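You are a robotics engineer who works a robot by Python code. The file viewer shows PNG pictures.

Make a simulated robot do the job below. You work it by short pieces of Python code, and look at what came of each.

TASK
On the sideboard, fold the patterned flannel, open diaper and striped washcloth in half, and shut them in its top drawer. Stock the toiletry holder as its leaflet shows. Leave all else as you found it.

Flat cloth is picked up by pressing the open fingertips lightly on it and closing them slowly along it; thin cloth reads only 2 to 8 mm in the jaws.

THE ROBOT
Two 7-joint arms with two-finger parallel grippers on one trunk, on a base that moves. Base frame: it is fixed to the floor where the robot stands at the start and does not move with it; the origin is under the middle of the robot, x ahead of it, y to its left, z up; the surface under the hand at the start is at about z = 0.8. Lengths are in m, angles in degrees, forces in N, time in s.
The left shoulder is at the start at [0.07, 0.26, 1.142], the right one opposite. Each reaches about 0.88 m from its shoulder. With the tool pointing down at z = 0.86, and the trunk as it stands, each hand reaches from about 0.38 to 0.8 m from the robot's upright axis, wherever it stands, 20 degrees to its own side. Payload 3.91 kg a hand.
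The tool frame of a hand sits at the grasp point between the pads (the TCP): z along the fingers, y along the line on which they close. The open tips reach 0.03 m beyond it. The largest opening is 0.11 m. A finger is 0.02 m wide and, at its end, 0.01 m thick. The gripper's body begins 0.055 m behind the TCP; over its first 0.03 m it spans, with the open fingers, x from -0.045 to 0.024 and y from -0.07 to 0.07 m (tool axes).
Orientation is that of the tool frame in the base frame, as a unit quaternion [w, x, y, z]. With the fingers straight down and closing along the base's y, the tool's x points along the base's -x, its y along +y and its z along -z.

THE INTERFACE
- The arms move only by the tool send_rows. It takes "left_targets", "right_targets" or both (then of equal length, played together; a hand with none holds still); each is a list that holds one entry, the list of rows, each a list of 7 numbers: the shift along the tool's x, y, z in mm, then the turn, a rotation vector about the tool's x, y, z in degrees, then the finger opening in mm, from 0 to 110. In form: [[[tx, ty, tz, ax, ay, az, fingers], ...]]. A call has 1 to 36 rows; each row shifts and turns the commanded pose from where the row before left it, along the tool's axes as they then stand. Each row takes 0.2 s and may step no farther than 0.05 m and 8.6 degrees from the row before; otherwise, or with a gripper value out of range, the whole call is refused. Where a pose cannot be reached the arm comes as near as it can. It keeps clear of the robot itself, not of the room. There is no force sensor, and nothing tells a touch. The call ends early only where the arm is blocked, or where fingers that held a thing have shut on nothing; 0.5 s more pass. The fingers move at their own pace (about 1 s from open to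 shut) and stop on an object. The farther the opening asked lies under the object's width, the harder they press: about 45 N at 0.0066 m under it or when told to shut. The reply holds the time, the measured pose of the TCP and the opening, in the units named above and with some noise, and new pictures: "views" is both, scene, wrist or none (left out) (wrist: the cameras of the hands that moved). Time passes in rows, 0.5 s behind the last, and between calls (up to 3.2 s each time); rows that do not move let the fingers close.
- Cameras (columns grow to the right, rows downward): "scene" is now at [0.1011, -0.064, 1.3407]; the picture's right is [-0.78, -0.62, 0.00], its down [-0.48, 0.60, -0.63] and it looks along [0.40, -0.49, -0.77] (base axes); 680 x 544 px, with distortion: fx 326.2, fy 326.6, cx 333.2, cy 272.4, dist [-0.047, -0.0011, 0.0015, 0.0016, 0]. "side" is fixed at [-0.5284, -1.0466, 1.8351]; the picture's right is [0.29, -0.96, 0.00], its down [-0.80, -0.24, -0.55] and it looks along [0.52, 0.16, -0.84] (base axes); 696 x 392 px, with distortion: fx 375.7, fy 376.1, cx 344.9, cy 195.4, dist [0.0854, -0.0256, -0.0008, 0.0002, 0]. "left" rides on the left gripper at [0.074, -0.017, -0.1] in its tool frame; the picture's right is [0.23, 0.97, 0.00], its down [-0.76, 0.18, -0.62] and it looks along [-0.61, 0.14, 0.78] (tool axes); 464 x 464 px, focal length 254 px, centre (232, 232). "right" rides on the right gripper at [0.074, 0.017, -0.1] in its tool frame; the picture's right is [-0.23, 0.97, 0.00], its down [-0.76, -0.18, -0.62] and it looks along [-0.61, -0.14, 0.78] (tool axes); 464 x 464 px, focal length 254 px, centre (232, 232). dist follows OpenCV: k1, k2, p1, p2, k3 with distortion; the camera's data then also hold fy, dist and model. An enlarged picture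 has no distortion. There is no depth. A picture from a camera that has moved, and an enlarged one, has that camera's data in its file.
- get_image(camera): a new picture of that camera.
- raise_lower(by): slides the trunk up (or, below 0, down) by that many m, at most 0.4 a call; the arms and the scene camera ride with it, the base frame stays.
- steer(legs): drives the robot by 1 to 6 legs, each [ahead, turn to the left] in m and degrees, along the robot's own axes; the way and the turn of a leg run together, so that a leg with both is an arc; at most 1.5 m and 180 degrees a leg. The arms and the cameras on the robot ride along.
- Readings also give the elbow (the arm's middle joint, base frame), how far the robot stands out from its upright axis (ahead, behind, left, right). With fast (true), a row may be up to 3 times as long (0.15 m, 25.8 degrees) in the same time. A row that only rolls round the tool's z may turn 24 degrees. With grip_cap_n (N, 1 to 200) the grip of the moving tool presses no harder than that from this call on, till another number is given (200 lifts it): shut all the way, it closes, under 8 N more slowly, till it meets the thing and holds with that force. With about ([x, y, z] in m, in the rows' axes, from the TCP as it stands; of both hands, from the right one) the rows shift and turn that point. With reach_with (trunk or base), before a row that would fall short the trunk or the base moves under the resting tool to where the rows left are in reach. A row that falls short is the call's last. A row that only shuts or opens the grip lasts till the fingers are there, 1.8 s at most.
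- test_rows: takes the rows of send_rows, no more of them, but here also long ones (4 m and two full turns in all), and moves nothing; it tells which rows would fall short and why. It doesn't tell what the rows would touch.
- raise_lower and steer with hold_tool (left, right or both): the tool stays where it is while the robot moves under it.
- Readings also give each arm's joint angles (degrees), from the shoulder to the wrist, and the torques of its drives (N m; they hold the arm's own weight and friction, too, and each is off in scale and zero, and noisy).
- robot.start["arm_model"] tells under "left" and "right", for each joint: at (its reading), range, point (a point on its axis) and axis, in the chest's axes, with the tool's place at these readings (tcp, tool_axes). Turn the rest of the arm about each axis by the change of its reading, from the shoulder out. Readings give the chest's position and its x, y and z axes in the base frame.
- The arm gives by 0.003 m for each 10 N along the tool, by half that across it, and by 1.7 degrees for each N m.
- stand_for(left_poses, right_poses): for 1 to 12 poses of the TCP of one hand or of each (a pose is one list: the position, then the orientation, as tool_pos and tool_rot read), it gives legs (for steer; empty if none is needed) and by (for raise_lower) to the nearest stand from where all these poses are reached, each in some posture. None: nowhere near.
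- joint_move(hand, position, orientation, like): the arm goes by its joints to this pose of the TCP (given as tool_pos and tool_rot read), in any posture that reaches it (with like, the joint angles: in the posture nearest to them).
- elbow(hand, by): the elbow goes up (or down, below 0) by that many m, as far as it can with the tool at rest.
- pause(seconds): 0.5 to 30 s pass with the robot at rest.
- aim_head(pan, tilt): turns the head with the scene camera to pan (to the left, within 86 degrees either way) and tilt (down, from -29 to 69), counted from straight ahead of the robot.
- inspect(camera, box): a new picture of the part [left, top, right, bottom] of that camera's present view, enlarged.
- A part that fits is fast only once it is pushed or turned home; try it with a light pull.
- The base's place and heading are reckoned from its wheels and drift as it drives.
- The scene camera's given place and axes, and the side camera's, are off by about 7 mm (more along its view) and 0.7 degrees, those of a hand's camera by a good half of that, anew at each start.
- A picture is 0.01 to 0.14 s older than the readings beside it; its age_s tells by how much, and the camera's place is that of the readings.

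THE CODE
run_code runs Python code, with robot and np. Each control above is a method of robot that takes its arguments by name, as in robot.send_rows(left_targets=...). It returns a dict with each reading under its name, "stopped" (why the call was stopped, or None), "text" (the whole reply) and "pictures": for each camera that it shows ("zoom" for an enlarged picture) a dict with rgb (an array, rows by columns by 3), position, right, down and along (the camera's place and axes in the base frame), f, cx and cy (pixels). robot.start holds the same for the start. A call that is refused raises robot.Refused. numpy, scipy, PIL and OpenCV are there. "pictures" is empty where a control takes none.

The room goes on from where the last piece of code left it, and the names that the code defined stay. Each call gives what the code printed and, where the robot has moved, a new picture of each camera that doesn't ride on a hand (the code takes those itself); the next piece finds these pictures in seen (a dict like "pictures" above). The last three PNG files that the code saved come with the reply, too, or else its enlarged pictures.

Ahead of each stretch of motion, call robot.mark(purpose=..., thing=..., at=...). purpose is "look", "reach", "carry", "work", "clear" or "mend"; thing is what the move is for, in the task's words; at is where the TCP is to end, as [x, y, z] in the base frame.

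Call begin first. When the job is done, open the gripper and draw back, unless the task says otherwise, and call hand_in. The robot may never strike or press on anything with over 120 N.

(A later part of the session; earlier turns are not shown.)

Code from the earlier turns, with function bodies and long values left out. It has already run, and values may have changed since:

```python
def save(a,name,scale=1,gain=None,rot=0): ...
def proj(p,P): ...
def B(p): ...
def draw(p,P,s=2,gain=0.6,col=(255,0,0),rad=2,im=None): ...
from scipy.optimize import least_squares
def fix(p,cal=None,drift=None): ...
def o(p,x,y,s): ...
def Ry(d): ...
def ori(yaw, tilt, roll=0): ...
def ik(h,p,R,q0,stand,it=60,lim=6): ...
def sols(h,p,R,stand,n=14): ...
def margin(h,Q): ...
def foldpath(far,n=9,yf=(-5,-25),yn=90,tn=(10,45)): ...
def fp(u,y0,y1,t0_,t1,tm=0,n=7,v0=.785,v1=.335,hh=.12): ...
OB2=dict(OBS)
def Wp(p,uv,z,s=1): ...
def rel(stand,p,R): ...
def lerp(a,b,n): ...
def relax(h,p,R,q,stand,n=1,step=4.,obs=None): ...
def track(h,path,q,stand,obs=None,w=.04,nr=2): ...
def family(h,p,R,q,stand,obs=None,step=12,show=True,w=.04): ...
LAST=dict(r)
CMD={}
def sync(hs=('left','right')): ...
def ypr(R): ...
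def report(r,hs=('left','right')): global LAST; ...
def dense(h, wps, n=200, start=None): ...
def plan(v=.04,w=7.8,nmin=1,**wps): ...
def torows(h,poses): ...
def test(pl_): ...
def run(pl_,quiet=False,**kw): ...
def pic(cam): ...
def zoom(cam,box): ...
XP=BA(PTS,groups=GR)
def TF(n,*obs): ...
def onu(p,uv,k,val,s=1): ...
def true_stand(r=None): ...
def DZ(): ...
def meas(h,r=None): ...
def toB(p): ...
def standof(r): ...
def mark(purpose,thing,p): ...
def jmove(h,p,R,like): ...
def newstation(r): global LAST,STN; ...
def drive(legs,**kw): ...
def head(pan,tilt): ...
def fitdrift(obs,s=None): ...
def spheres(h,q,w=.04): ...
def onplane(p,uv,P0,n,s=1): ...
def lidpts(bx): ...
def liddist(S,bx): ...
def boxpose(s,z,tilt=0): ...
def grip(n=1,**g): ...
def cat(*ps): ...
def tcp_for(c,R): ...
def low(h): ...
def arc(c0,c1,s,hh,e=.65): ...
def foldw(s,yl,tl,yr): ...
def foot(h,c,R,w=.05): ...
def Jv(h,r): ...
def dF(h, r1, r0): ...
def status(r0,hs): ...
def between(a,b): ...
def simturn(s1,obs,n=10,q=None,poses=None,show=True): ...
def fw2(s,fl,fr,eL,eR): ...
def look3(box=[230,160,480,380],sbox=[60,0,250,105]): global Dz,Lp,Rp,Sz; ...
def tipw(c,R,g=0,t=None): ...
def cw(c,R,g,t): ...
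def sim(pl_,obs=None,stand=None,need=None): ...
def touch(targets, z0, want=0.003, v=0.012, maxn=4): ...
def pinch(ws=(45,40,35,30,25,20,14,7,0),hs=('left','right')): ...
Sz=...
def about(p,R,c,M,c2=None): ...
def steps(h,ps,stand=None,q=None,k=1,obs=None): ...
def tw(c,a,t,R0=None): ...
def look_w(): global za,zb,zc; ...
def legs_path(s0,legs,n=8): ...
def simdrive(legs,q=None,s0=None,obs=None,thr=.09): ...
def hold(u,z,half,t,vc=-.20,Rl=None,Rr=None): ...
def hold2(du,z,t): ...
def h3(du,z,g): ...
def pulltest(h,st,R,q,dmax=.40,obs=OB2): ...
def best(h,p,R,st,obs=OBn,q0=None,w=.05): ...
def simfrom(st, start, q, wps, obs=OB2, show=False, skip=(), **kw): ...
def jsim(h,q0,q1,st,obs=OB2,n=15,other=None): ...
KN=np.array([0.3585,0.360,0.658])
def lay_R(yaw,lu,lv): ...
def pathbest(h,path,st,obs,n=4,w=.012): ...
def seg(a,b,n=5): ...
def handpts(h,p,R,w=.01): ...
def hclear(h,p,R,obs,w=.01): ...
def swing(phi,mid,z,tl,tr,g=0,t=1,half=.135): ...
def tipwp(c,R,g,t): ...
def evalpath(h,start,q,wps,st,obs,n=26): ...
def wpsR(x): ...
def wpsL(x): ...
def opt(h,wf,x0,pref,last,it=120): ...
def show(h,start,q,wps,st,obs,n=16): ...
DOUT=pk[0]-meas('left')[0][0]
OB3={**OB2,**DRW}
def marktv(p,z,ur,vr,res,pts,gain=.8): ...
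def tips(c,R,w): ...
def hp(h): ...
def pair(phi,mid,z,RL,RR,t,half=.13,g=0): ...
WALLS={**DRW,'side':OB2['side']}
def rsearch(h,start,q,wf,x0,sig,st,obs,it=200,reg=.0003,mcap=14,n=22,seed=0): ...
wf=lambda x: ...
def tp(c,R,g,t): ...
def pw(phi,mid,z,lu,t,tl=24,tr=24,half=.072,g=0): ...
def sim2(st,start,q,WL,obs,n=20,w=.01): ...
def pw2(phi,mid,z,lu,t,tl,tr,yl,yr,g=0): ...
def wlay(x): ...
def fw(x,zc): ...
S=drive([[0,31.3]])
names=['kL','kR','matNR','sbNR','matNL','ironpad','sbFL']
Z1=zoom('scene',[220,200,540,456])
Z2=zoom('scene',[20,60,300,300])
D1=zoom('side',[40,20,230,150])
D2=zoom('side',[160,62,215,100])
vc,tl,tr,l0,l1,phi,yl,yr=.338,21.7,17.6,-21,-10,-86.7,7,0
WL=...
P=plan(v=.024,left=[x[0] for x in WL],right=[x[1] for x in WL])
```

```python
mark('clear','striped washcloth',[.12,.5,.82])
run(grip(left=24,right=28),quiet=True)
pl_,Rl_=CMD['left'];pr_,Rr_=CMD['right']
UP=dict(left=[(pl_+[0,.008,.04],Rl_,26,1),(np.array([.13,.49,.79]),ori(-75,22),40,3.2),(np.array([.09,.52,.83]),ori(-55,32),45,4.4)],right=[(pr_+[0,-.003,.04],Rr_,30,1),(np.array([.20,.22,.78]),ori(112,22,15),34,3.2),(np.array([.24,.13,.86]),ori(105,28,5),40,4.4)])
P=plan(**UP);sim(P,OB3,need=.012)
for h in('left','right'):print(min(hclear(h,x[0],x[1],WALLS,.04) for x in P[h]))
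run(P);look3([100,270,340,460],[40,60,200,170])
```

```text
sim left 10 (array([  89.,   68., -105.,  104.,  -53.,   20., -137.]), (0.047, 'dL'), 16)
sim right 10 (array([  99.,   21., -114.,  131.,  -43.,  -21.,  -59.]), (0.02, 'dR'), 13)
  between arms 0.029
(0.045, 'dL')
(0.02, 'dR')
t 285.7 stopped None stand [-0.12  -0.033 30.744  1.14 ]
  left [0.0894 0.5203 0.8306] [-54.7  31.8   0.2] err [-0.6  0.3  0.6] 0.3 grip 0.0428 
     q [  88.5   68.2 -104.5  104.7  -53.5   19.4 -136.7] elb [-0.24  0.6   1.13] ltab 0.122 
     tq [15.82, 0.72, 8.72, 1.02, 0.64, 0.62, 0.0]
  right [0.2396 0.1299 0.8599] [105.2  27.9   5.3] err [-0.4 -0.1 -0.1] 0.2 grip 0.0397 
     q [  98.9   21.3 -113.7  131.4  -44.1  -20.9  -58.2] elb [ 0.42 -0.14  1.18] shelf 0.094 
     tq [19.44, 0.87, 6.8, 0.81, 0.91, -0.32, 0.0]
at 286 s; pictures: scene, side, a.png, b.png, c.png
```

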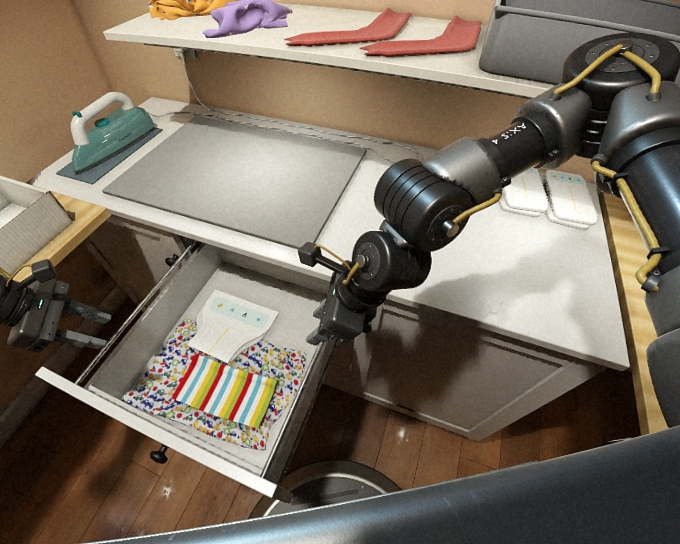

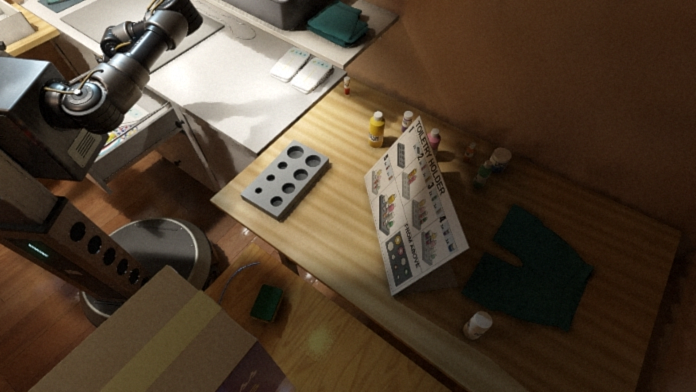

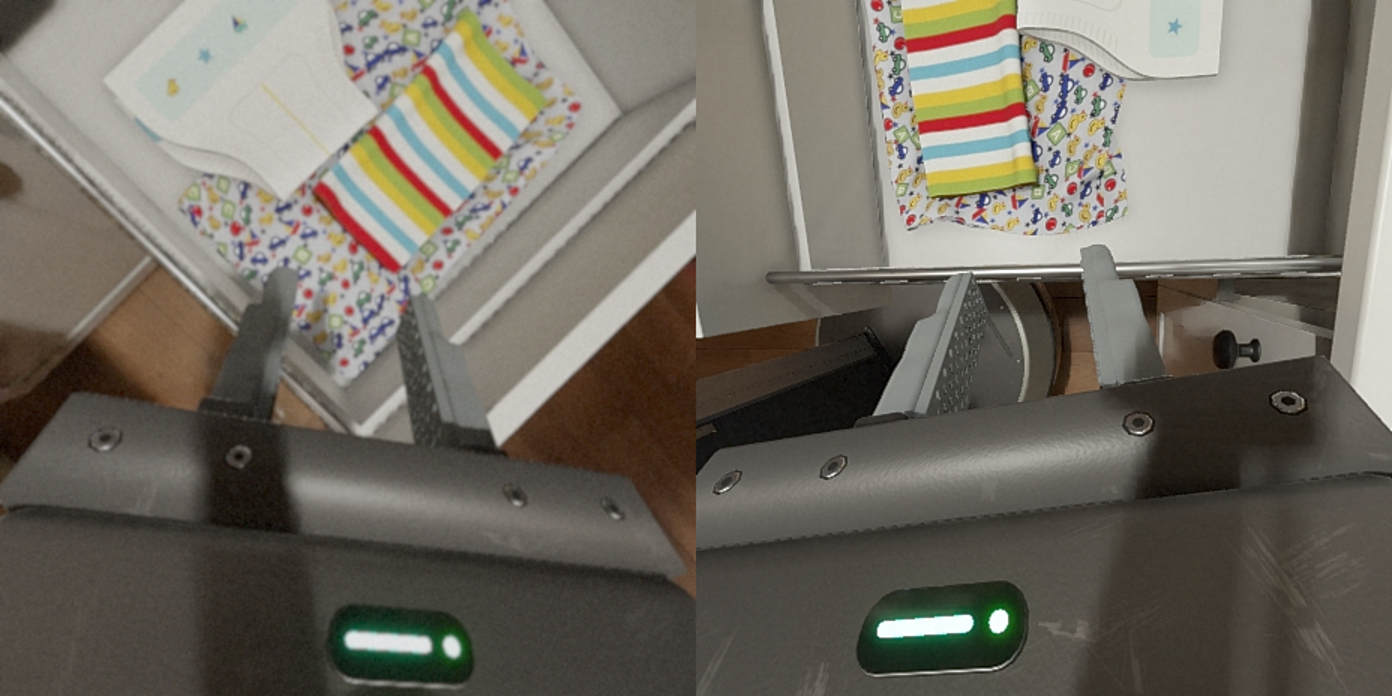

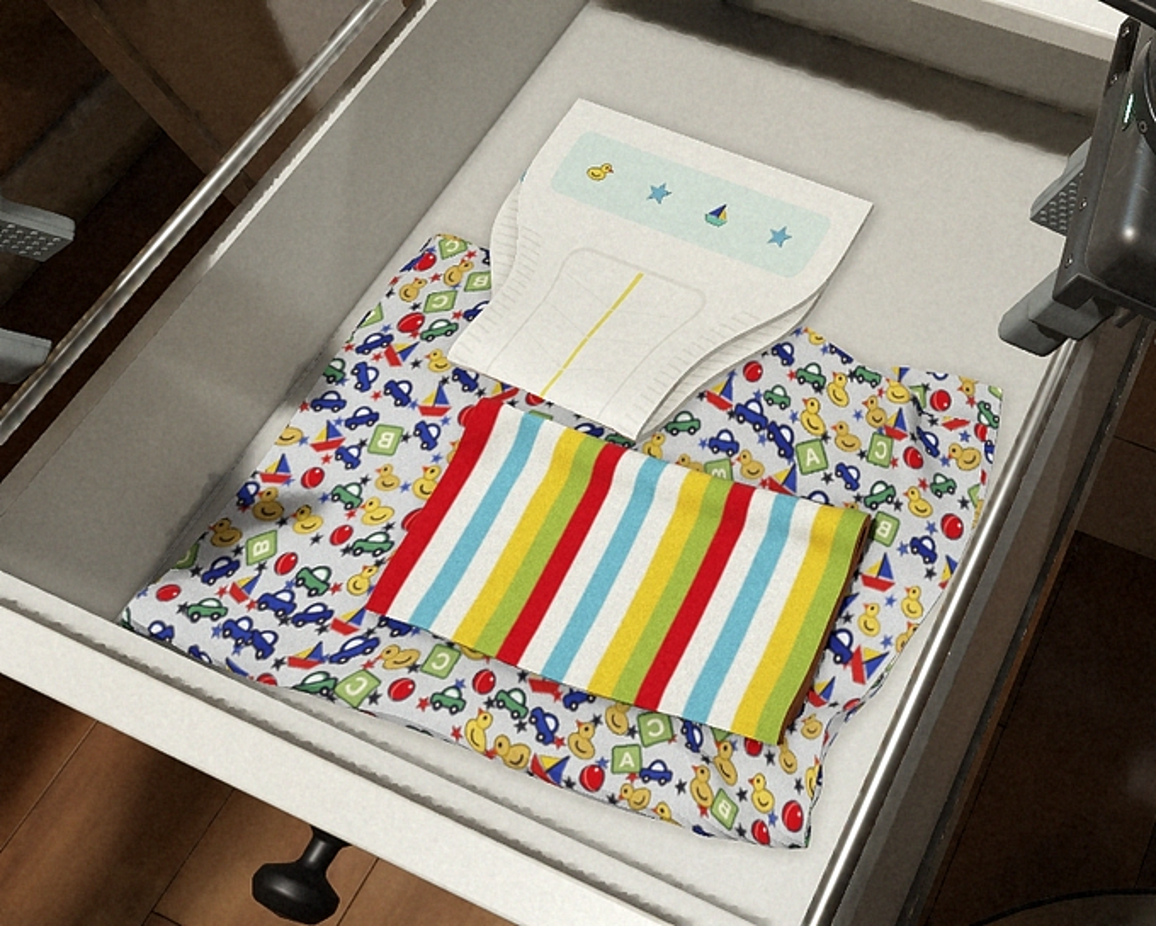

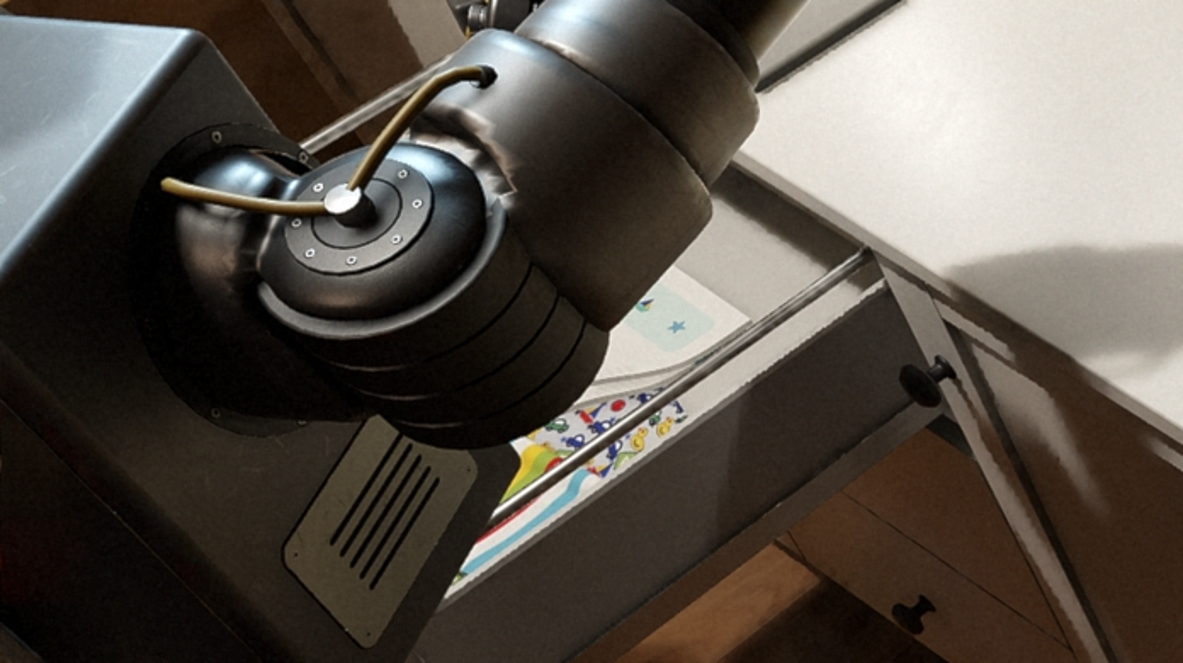

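```python
z1=zoom('scene',[235,365,300,435]);save(z1['rgb'],'a.png',1.5,.7)
z2=zoom('left',[190,60,330,200]);save(z2['rgb'],'b.png',1.6,.7)
KN2=Wp(Sz,(294,893),.658,1.7);print('knob',KN2)
G=standof(LAST);qL=np.array(LAST['left_joint angles']);qR=np.array(LAST['right_joint angles'])
Rk=ori(-10,74);pk0=np.array([KN[0]-DOUT,.358,.658])-Rk[:,2]*.013
wf=lambda x:[(np.array([x[4],x[5],x[6]]),ori(x[0],x[1]),50,2),(np.array([x[7],x[8],x[9]]),ori(x[2],x[3]),52,4),(pk0-Rk[:,2]*.055,Rk,54,5.3),(pk0,Rk,54,6.2),(pk0+[.2,0,0],Rk,54,9),(pk0+[.4,0,0],Rk,54,12)]
ob={k:v for k,v in OB3.items() if k not in('dK','side')}
def f_(x):return wf(x)[:3]
xl=rsearch('left',CMD['left'],qL,f_,[-35,50,-15,68,-.04,.52,.85,-.12,.44,.74],[8,8,6,6,.015,.015,.015,.015,.015,.015],G,OB3,200)
r=simfrom(G,{},{'left':qL},dict(left=wf(xl)),obs=OB2,skip=('side',))
```

```text
knob [-0.0382  0.3551  0.658 ]
left [-35.    50.   -15.    68.    -0.04   0.52   0.85  -0.12   0.44   0.74] 6.0 ((0.065, 'dK'), 2, array([  25.,   61., -140.,  103.,   81.,   15., -137.]), array([-0.3 ,  0.54,  0.95]))
   left 23 [  54.   25. -122.   72.   41.  -11. -106.] (0.114, 'ltab') m 2 elb [-0.02  0.49  0.92]
at 286 s; pictures: a.png, b.png
```

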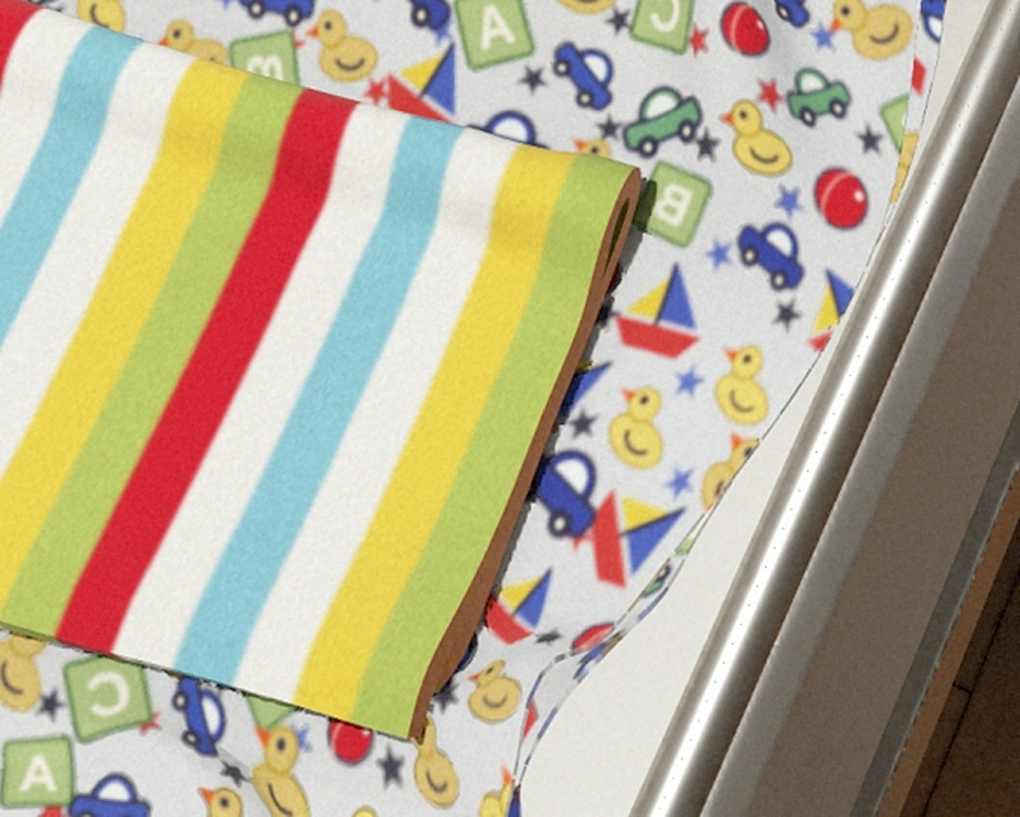

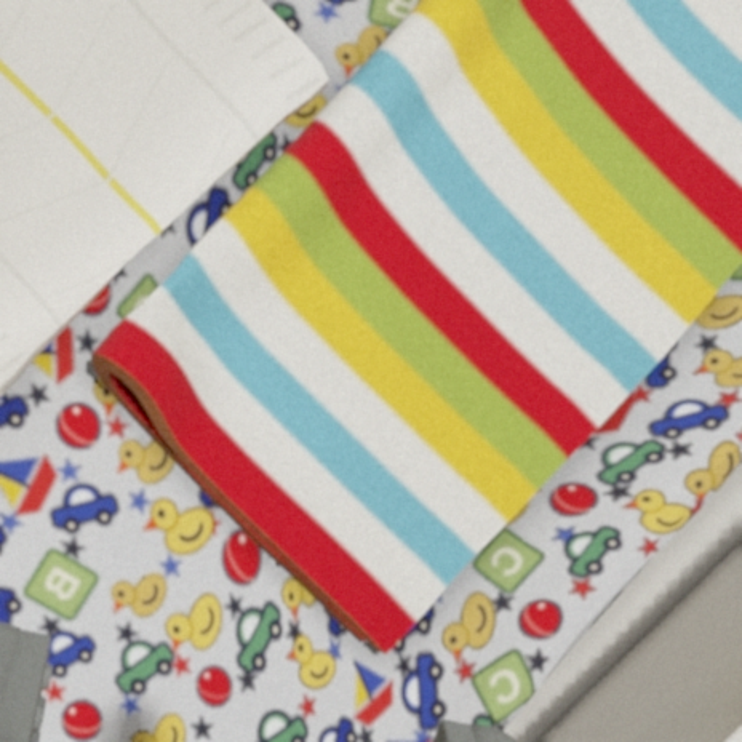

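```python
for yaw,tilt in[(-20,70),(-25,72),(-30,74)]:
    Rk=ori(yaw,tilt);pk0=np.array([KN[0]-DOUT,.357,.658])-Rk[:,2]*.016
    print(yaw,tilt,hclear('left',pk0+[.4,0,0],Rk,{'top':([.373,-.39,.778],[.93,1.1,.8]),'front':([.384,-.39,0],[.93,1.1,.78])},.036))
    xl=rsearch('left',CMD['left'],qL,f_,[-38,50,-25,68,-.04,.52,.85,-.12,.44,.74],[8,8,6,6,.015,.015,.015,.015,.015,.015],G,OB3,120)
    r=simfrom(G,{},{'left':qL},dict(left=wf(xl)),obs=OB2,skip=('side',))
```

```text
-20 70 (-0.001, 'front')
left [-38.211  71.946 -31.086  75.484  -0.029   0.519   0.822  -0.11    0.463   0.718] 36.3 ((0.047, 'dP'), 16, array([  28.,   71., -131.,  106.,   58.,   22., -140.]), array([-0.33,  0.55,  1.  ]))
   left 24 [  55.   29. -114.   72.   26.    1. -110.] (0.053, 'ltab') m 15 elb [-0.04  0.5   0.93]
-25 72 (-0.003, 'front')
left [-38.72   74.021 -33.807  68.207  -0.024   0.523   0.848  -0.108   0.465   0.731] 37.2 ((0.058, 'ltab'), 14, array([  31.,   70., -132.,  102.,   57.,   28., -138.]), array([-0.32,  0.56,  1.  ]))
   left 25 [  55.   28. -115.   67.   28.    9. -108.] (0.059, 'ltab') m 13 elb [-0.03  0.5   0.93]
-30 74 (-0.004, 'front')
left [-34.313  82.475 -31.235  67.758  -0.025   0.523   0.848  -0.113   0.456   0.753] 35.7 ((0.05, 'ltab'), 15, array([  32.,   70., -131.,   98.,   55.,   34., -136.]), array([-0.31,  0.56,  1.  ]))
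   left 26 [  54.   27. -114.   62.   29.   19. -108.] (0.053, 'ltab') m 14 elb [-0.03  0.49  0.92]
at 286 s; pictures: none, as the robot has not moved
```

```python
Rk=ori(-18,72);pk0=np.array([KN[0]-DOUT,.357,.658])-Rk[:,2]*.018
wL=[(np.array([-.029,.519,.83]),ori(-38,70),48,2),(np.array([-.11,.463,.722]),ori(-30,74),48,4),(pk0-Rk[:,2]*.045,Rk,48,5.3)]
mark('reach','top drawer knob',pk0)
P=plan(left=wL);sim(P,OB3,need=.03);run(P)
Lp=pic('left');Z1=zoom('scene',[90,400,230,510])
kn=np.array([KN[0]-DOUT,.357,.658])
save(draw(fix(Lp),[B(kn)],2,0.6,(255,0,0),3),'a.png');save(draw(fix(Z1),[B(kn)],1.5,0.7,(255,0,0),3),'b.png')
```

```text
sim left 13 (array([  28.,   67., -133.,  104.,   65.,   21., -139.]), (0.056, 'dP'), 14)
  between arms 0.348
t 288.9 stopped None stand [-0.12  -0.033 30.744  1.141]
  left [-0.0966  0.3754  0.6779] [-18.1  72.   -0.1] err [-0.3 -0.1  0.4] 0.1 grip 0.046 
     q [  20.5   69.3 -122.2  104.6   59.3   22.4 -139.9] elb [-0.36  0.54  0.99] ltab 0.176 
     tq [2.89, 14.4, 0.14, 5.27, 1.13, 0.92, 0.01]
at 289 s; pictures: scene, side, a.png, b.png
```

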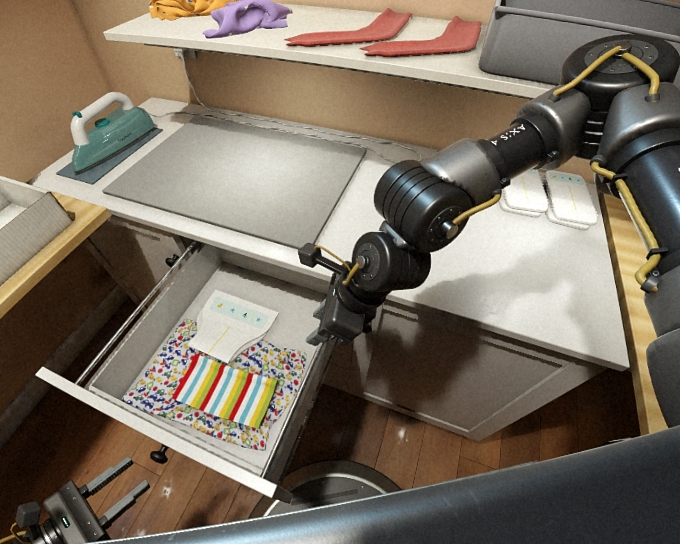

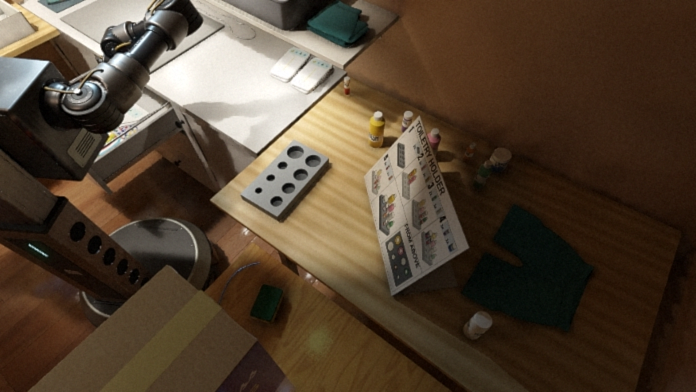

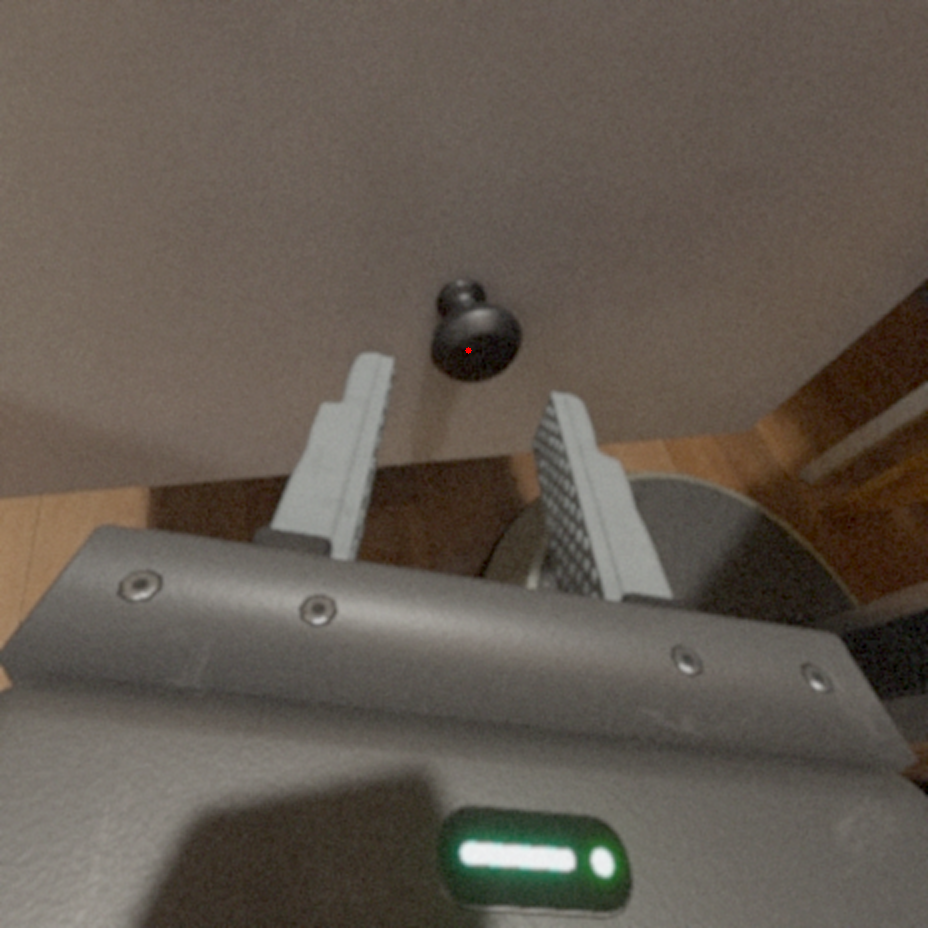

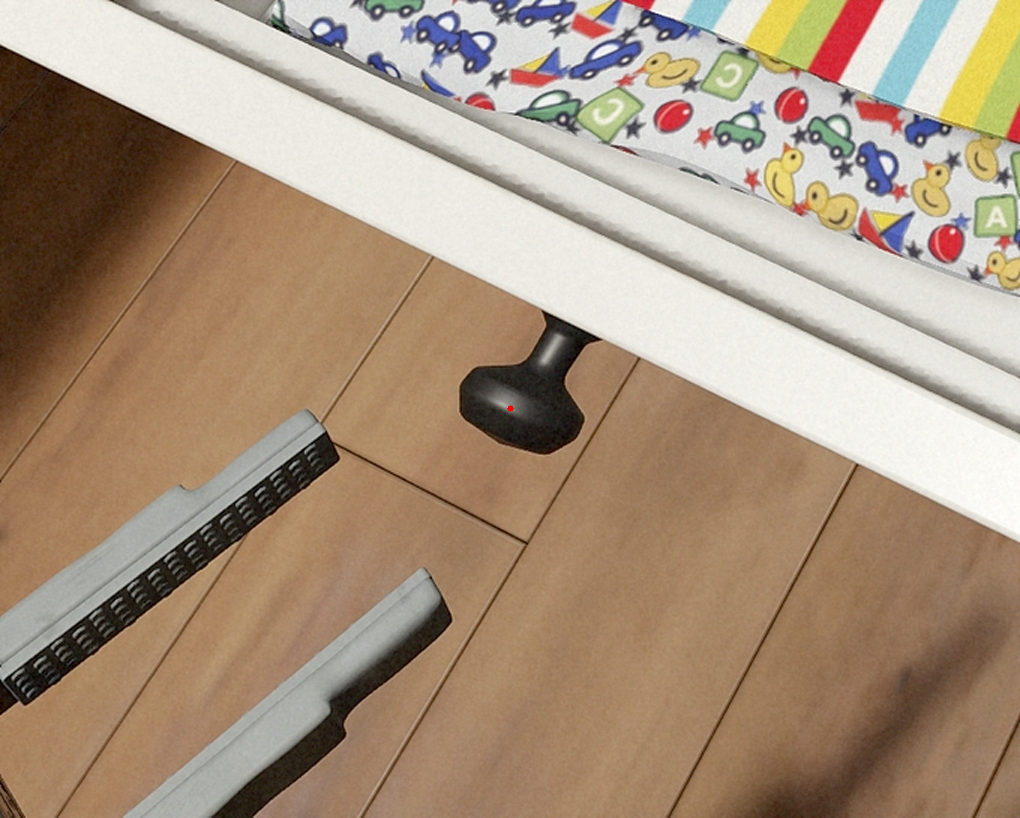

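```python
TF('kn',o(Lp,476,342,2),o(Z1,521,409,1.5))
kn=np.array([-.038,.354,.660]);pk0=kn-Rk[:,2]*.017
run(plan(v=.018,left=[(pk0,Rk,46)]),quiet=True);r0=LAST
run(grip(left=0),quiet=True,grip_cap_n=30);status(r0,['left']);assert LAST['left_grip_width']>.03
pk0=meas('left')[0];dv=np.array([1,.009,0])
mark('work','top drawer',pk0+dv*DOUT)
P=plan(v=.03,left=[(pk0+dv*(DOUT-.025),Rk,0)]);P2_=[(pk0+dv*(DOUT-x),Rk,0) for x in(.015,.007,.001,-.002)]
P['left']+=P2_;sim(P,{k:v for k,v in OB2.items() if k!='side'},need=.02);r0=LAST
run(P);status(r0,['left']);print('pushed',meas('left')[0][0]-pk0[0],DOUT)
look3([170,215,400,400],[60,40,220,150])
```

```text
kn [-0.0378  0.3537  0.66  ] [0.0007, 0.0007]
  left tip [-0.0308  0.3507  0.6482] err [-0.4 -0.7  0.6] dF [ 0.1 -3.  -0.4] grip 0.0363
sim left 18 (array([  50.,   30., -105.,   73.,   25.,    2., -115.]), (0.145, 'ltab'), 27)
  between arms 0.252
t 295.2 stopped None stand [-0.121 -0.033 30.744  1.141]
  left [0.3432 0.3619 0.6658] [-18.8  72.   -0.7] err [-2.9  0.  -0.1] 0.9 grip 0.0363 
     q [  50.2   29.8 -106.4   72.8   25.1    2.5 -113.6] elb [-0.07  0.49  0.92] side 0.036 
     tq [21.14, 1.61, 8.55, 2.67, 2.39, 0.08, -0.19]
  left tip [0.3661 0.354  0.6481] err [-2.9  0.  -0.1] dF [-39.4   7.9  11.1] grip 0.0363
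pushed 0.39693448929822706 0.39779034995013474
at 295 s; pictures: scene, side, a.png, b.png, c.png
```

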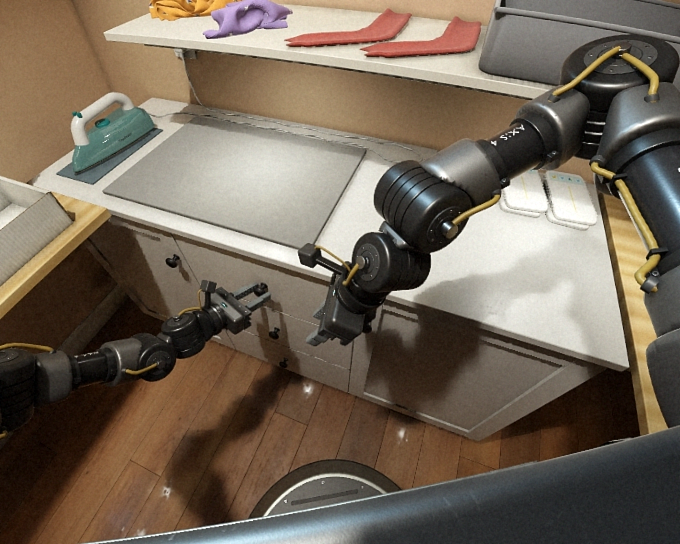

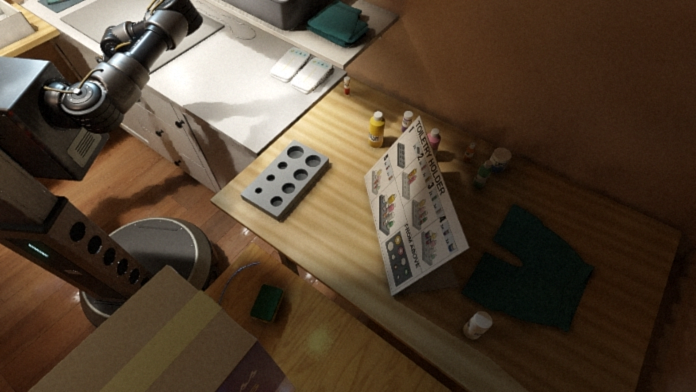

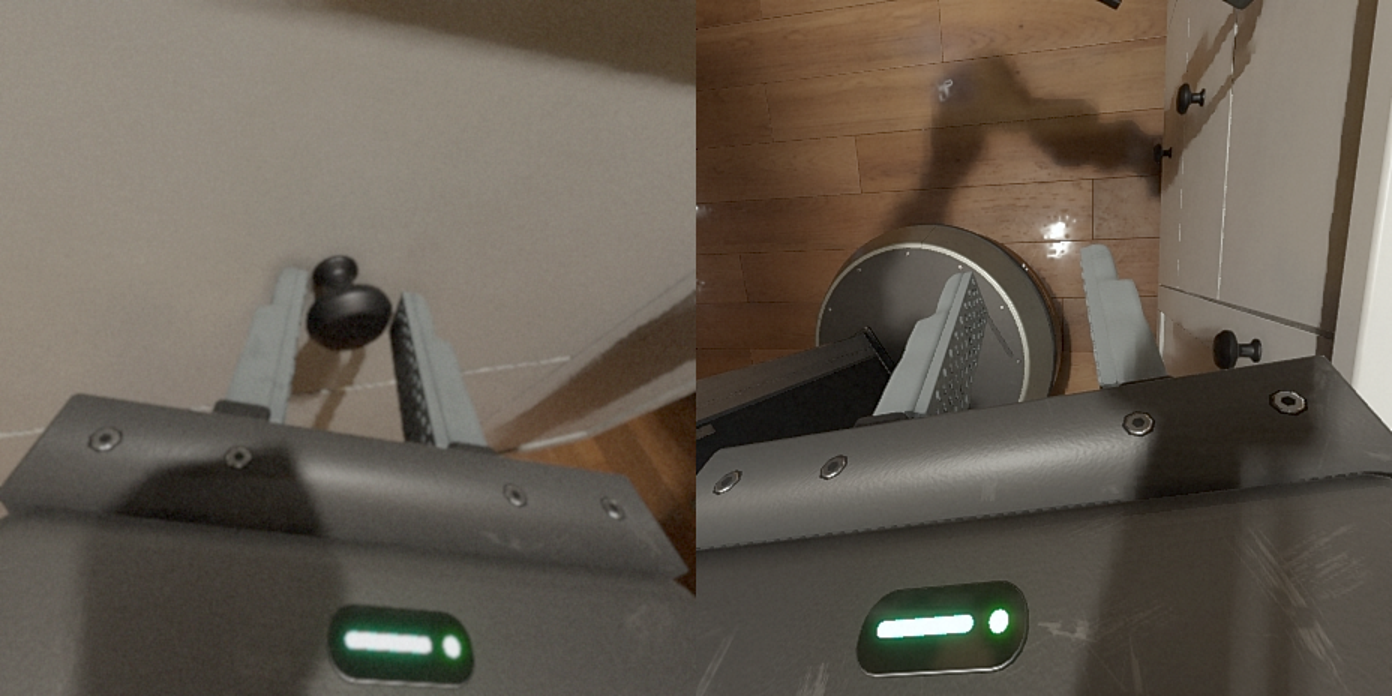

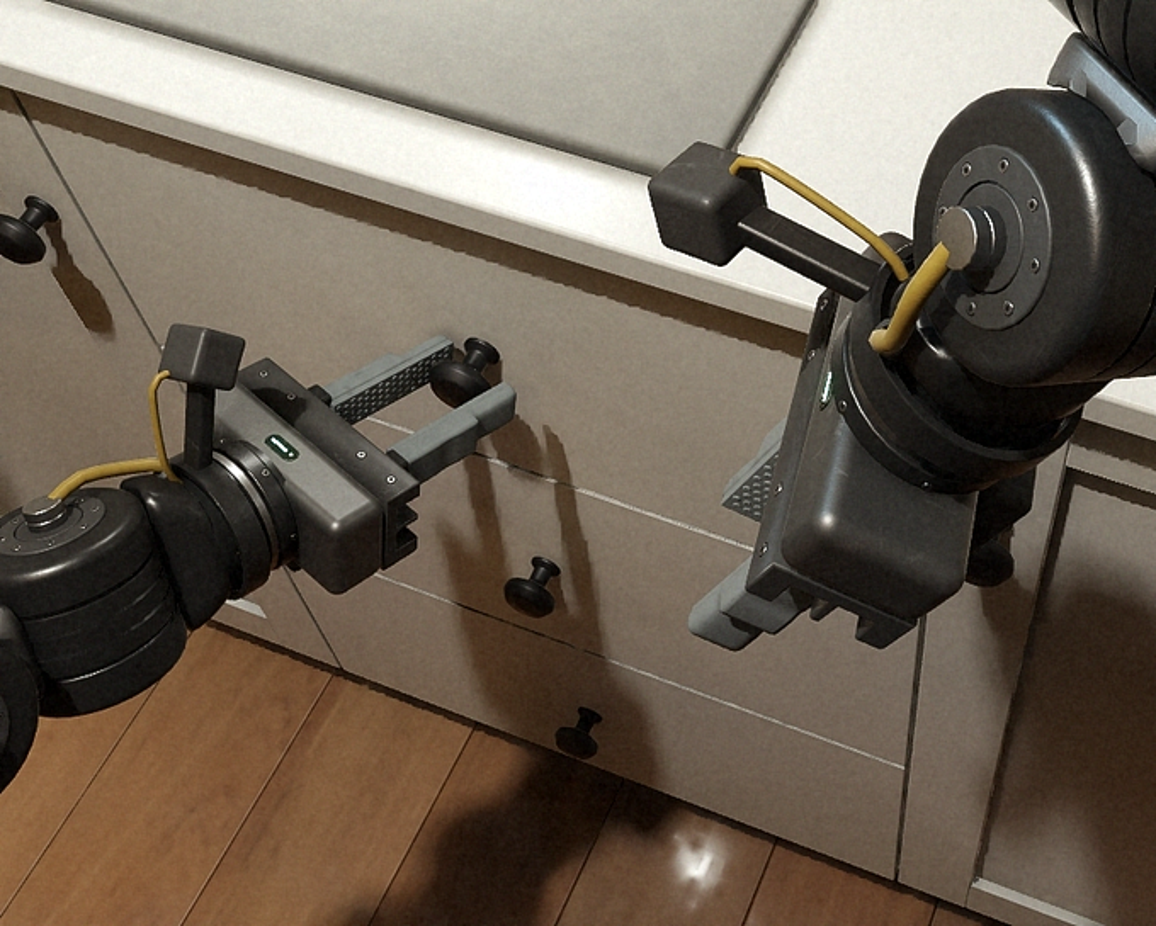

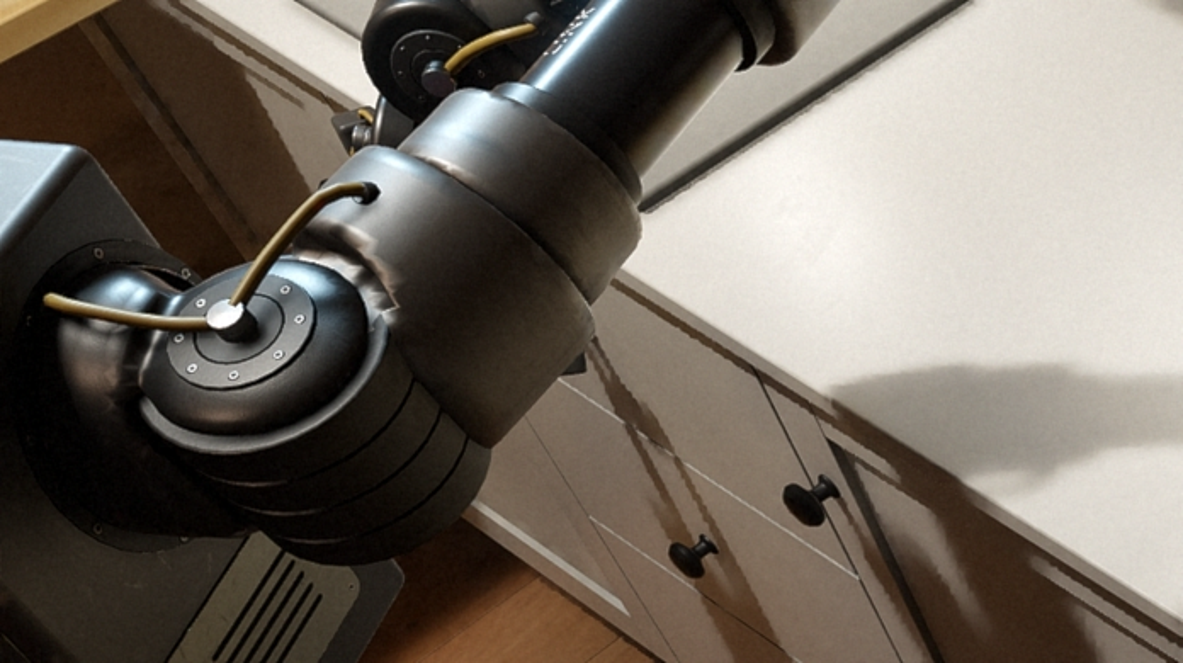

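```python
DA=zoom('side',[330,65,450,165]);DB=zoom('side',[440,125,530,200]);DC=zoom('side',[235,135,340,225]);DD=zoom('side',[440,295,520,350])
save(DA['rgb'],'a.png',1.8,.6);save(DB['rgb'],'b.png',1.8,.45);save(DC['rgb'],'c.png',1.8,.8)
print([x['rgb'].shape for x in(DA,DB,DC,DD)])
```

```text
[(390, 696, 3), (390, 696, 3), (390, 696, 3), (390, 696, 3)]
at 295 s; pictures: a.png, b.png, c.png
```

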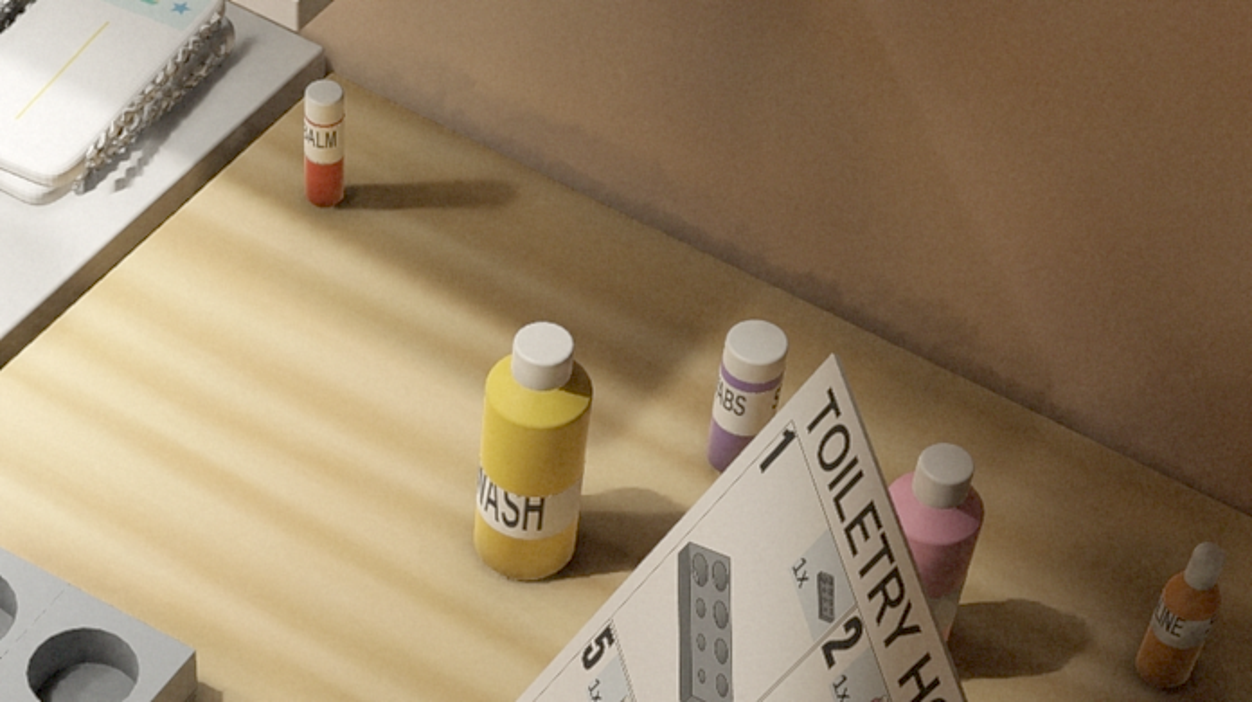

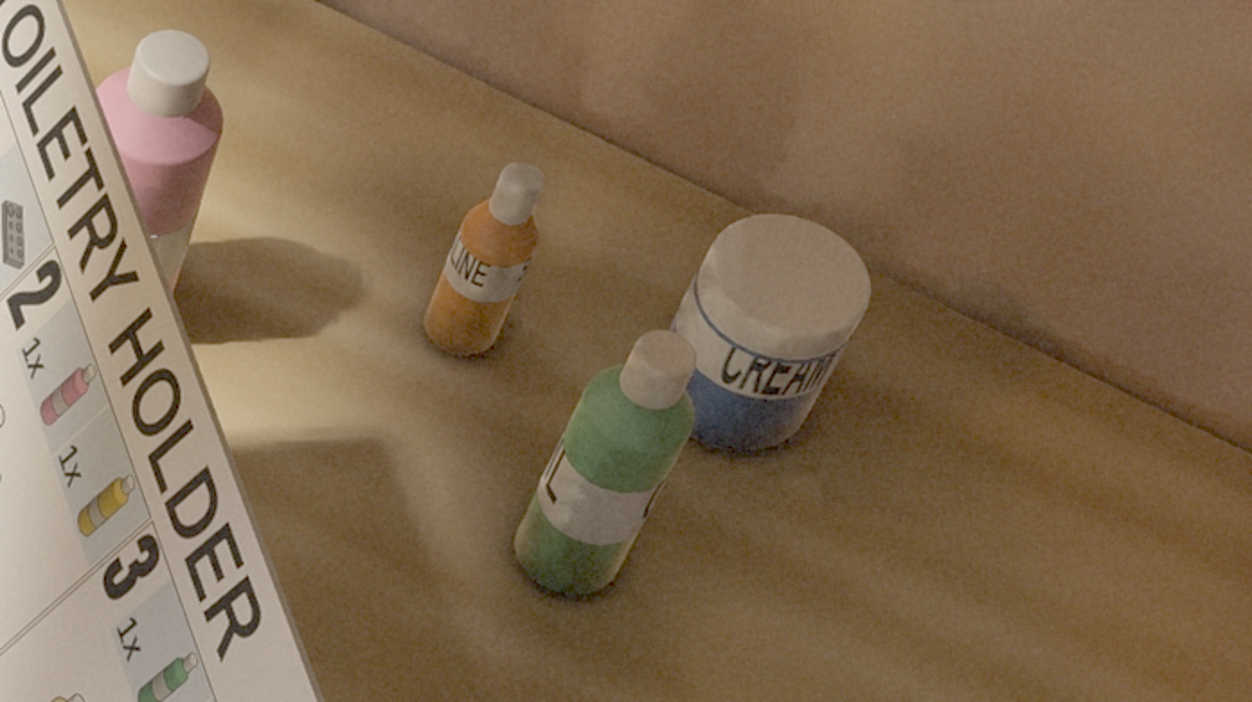

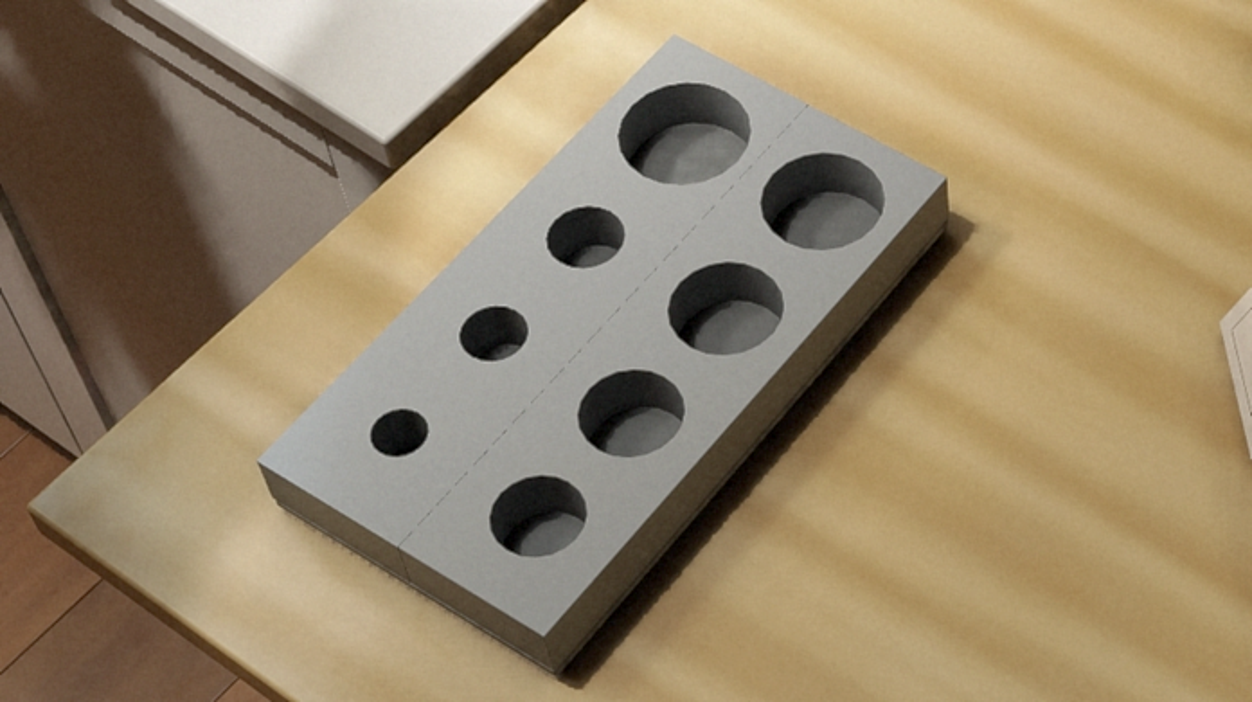

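```python
ZTAB=.787
def vfit(p,base,top,s,zt=ZTAB):
    f=fix(p)
    def res(x):
        r=list(proj(f,B([x[0],x[1],x[2]]))[0]*s-top)
        if base is not None:r+=list(proj(f,B([x[0],x[1],zt]))[0]*s-base)
        return r
    return least_squares(res,[.6,-.8,.9]).x
def dia(p,X,px,s):
    f=fix(p);return px/s/f['f']*((B(X)-f['position'])@f['along'])
IT={}
for n,p,ba,to,wb,wc in[('balm',DA,(325,195),(324,93),38,38),('wash',DA,(525,543),(544,343),106,61),('swabs',DA,(738,452),(757,343),62,62),('saline',DB,(463,325),(521,179),78,44),('oil',DB,(567,553),(665,356),106,64),('cream',DB,(742,392),(789,275),160,165)]:
    X=vfit(p,ba,to,1.8);IT[n]=X;print(n,X.round(3),'h',round(X[2]-ZTAB,3),'body',round(dia(p,[X[0],X[1],.82],wb,1.8),4),'cap',round(dia(p,X,wc,1.8),4))
for z in(.92,.93,.94):print('lotion',Wp(DB,(172,57),z,1.8),dia(DB,[.76,-.88,.9],125,1.8),dia(DB,[.76,-.88,.93],75,1.8))
X=vfit(DC,(559,672),(545,636),1.8);print('holder corner',X)
X=vfit(DC,(947,222),(947,179),1.8);print('holder corner',X)
for n,uv,w in[('cream',(684,133),132),('swabs',(586,237),78),('saline',(494,333),68),('balm',(399,432),57),('wash',(823,200),124),('lotion',(726,308),116),('powder',(632,413),107),('oil',(538,516),97)]:
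    X=Wp(DC,uv,.825,1.8);print('hole',n,X,round(dia(DC,X,w,1.8),4))
print([Wp(DC,uv,.825,1.8) for uv in[(259,463),(674,36),(947,179),(545,636)]],'table corner',Wp(DC,(29,510),ZTAB,1.8))
save(DD['rgb'],'a.png',1.3,.5);DE=zoom('side',[350,105,480,305]);save(DE['rgb'],'b.png',2,.7)
```

```text
balm [ 0.829 -0.459  0.86 ] h 0.073 body 0.0216 cap 0.0211
wash [ 0.678 -0.702  0.93 ] h 0.143 body 0.0545 cap 0.0292
swabs [ 0.8   -0.757  0.867] h 0.08 body 0.0327 cap 0.0318
saline [ 0.804 -1.008  0.87 ] h 0.083 body 0.0292 cap 0.0159
oil [ 0.73  -1.087  0.902] h 0.115 body 0.0379 cap 0.0216
cream [ 0.838 -1.105  0.852] h 0.065 body 0.0591 cap 0.0597
lotion [ 0.7341 -0.8908  0.92  ] 0.04520011685683253 0.02659061410510566
lotion [ 0.7247 -0.8938  0.93  ] 0.04520011685683253 0.02659061410510566
lotion [ 0.7152 -0.8968  0.94  ] 0.04520011685683253 0.02659061410510566
holder corner [ 0.2151 -0.6399  0.8172]
holder corner [ 0.4978 -0.624   0.8179]
hole cream [ 0.444  -0.5164  0.825 ] 0.0595
hole swabs [ 0.3733 -0.5208  0.825 ] 0.0343
hole saline [ 0.3106 -0.524   0.825 ] 0.0292
hole balm [ 0.2489 -0.5272  0.825 ] 0.0239
hole wash [ 0.4515 -0.5911  0.825 ] 0.055
hole lotion [ 0.3804 -0.5953  0.825 ] 0.0501
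hole powder [ 0.3146 -0.5992  0.825 ] 0.0451
hole oil [ 0.2526 -0.6024  0.825 ] 0.04
[array([ 0.2027, -0.4913,  0.825 ]), array([ 0.4853, -0.4747,  0.825 ]), array([ 0.4938, -0.6278,  0.825 ]), array([ 0.2119, -0.6433,  0.825 ])] table corner [ 0.1395 -0.4046  0.787 ]
at 295 s; pictures: a.png, b.png
```

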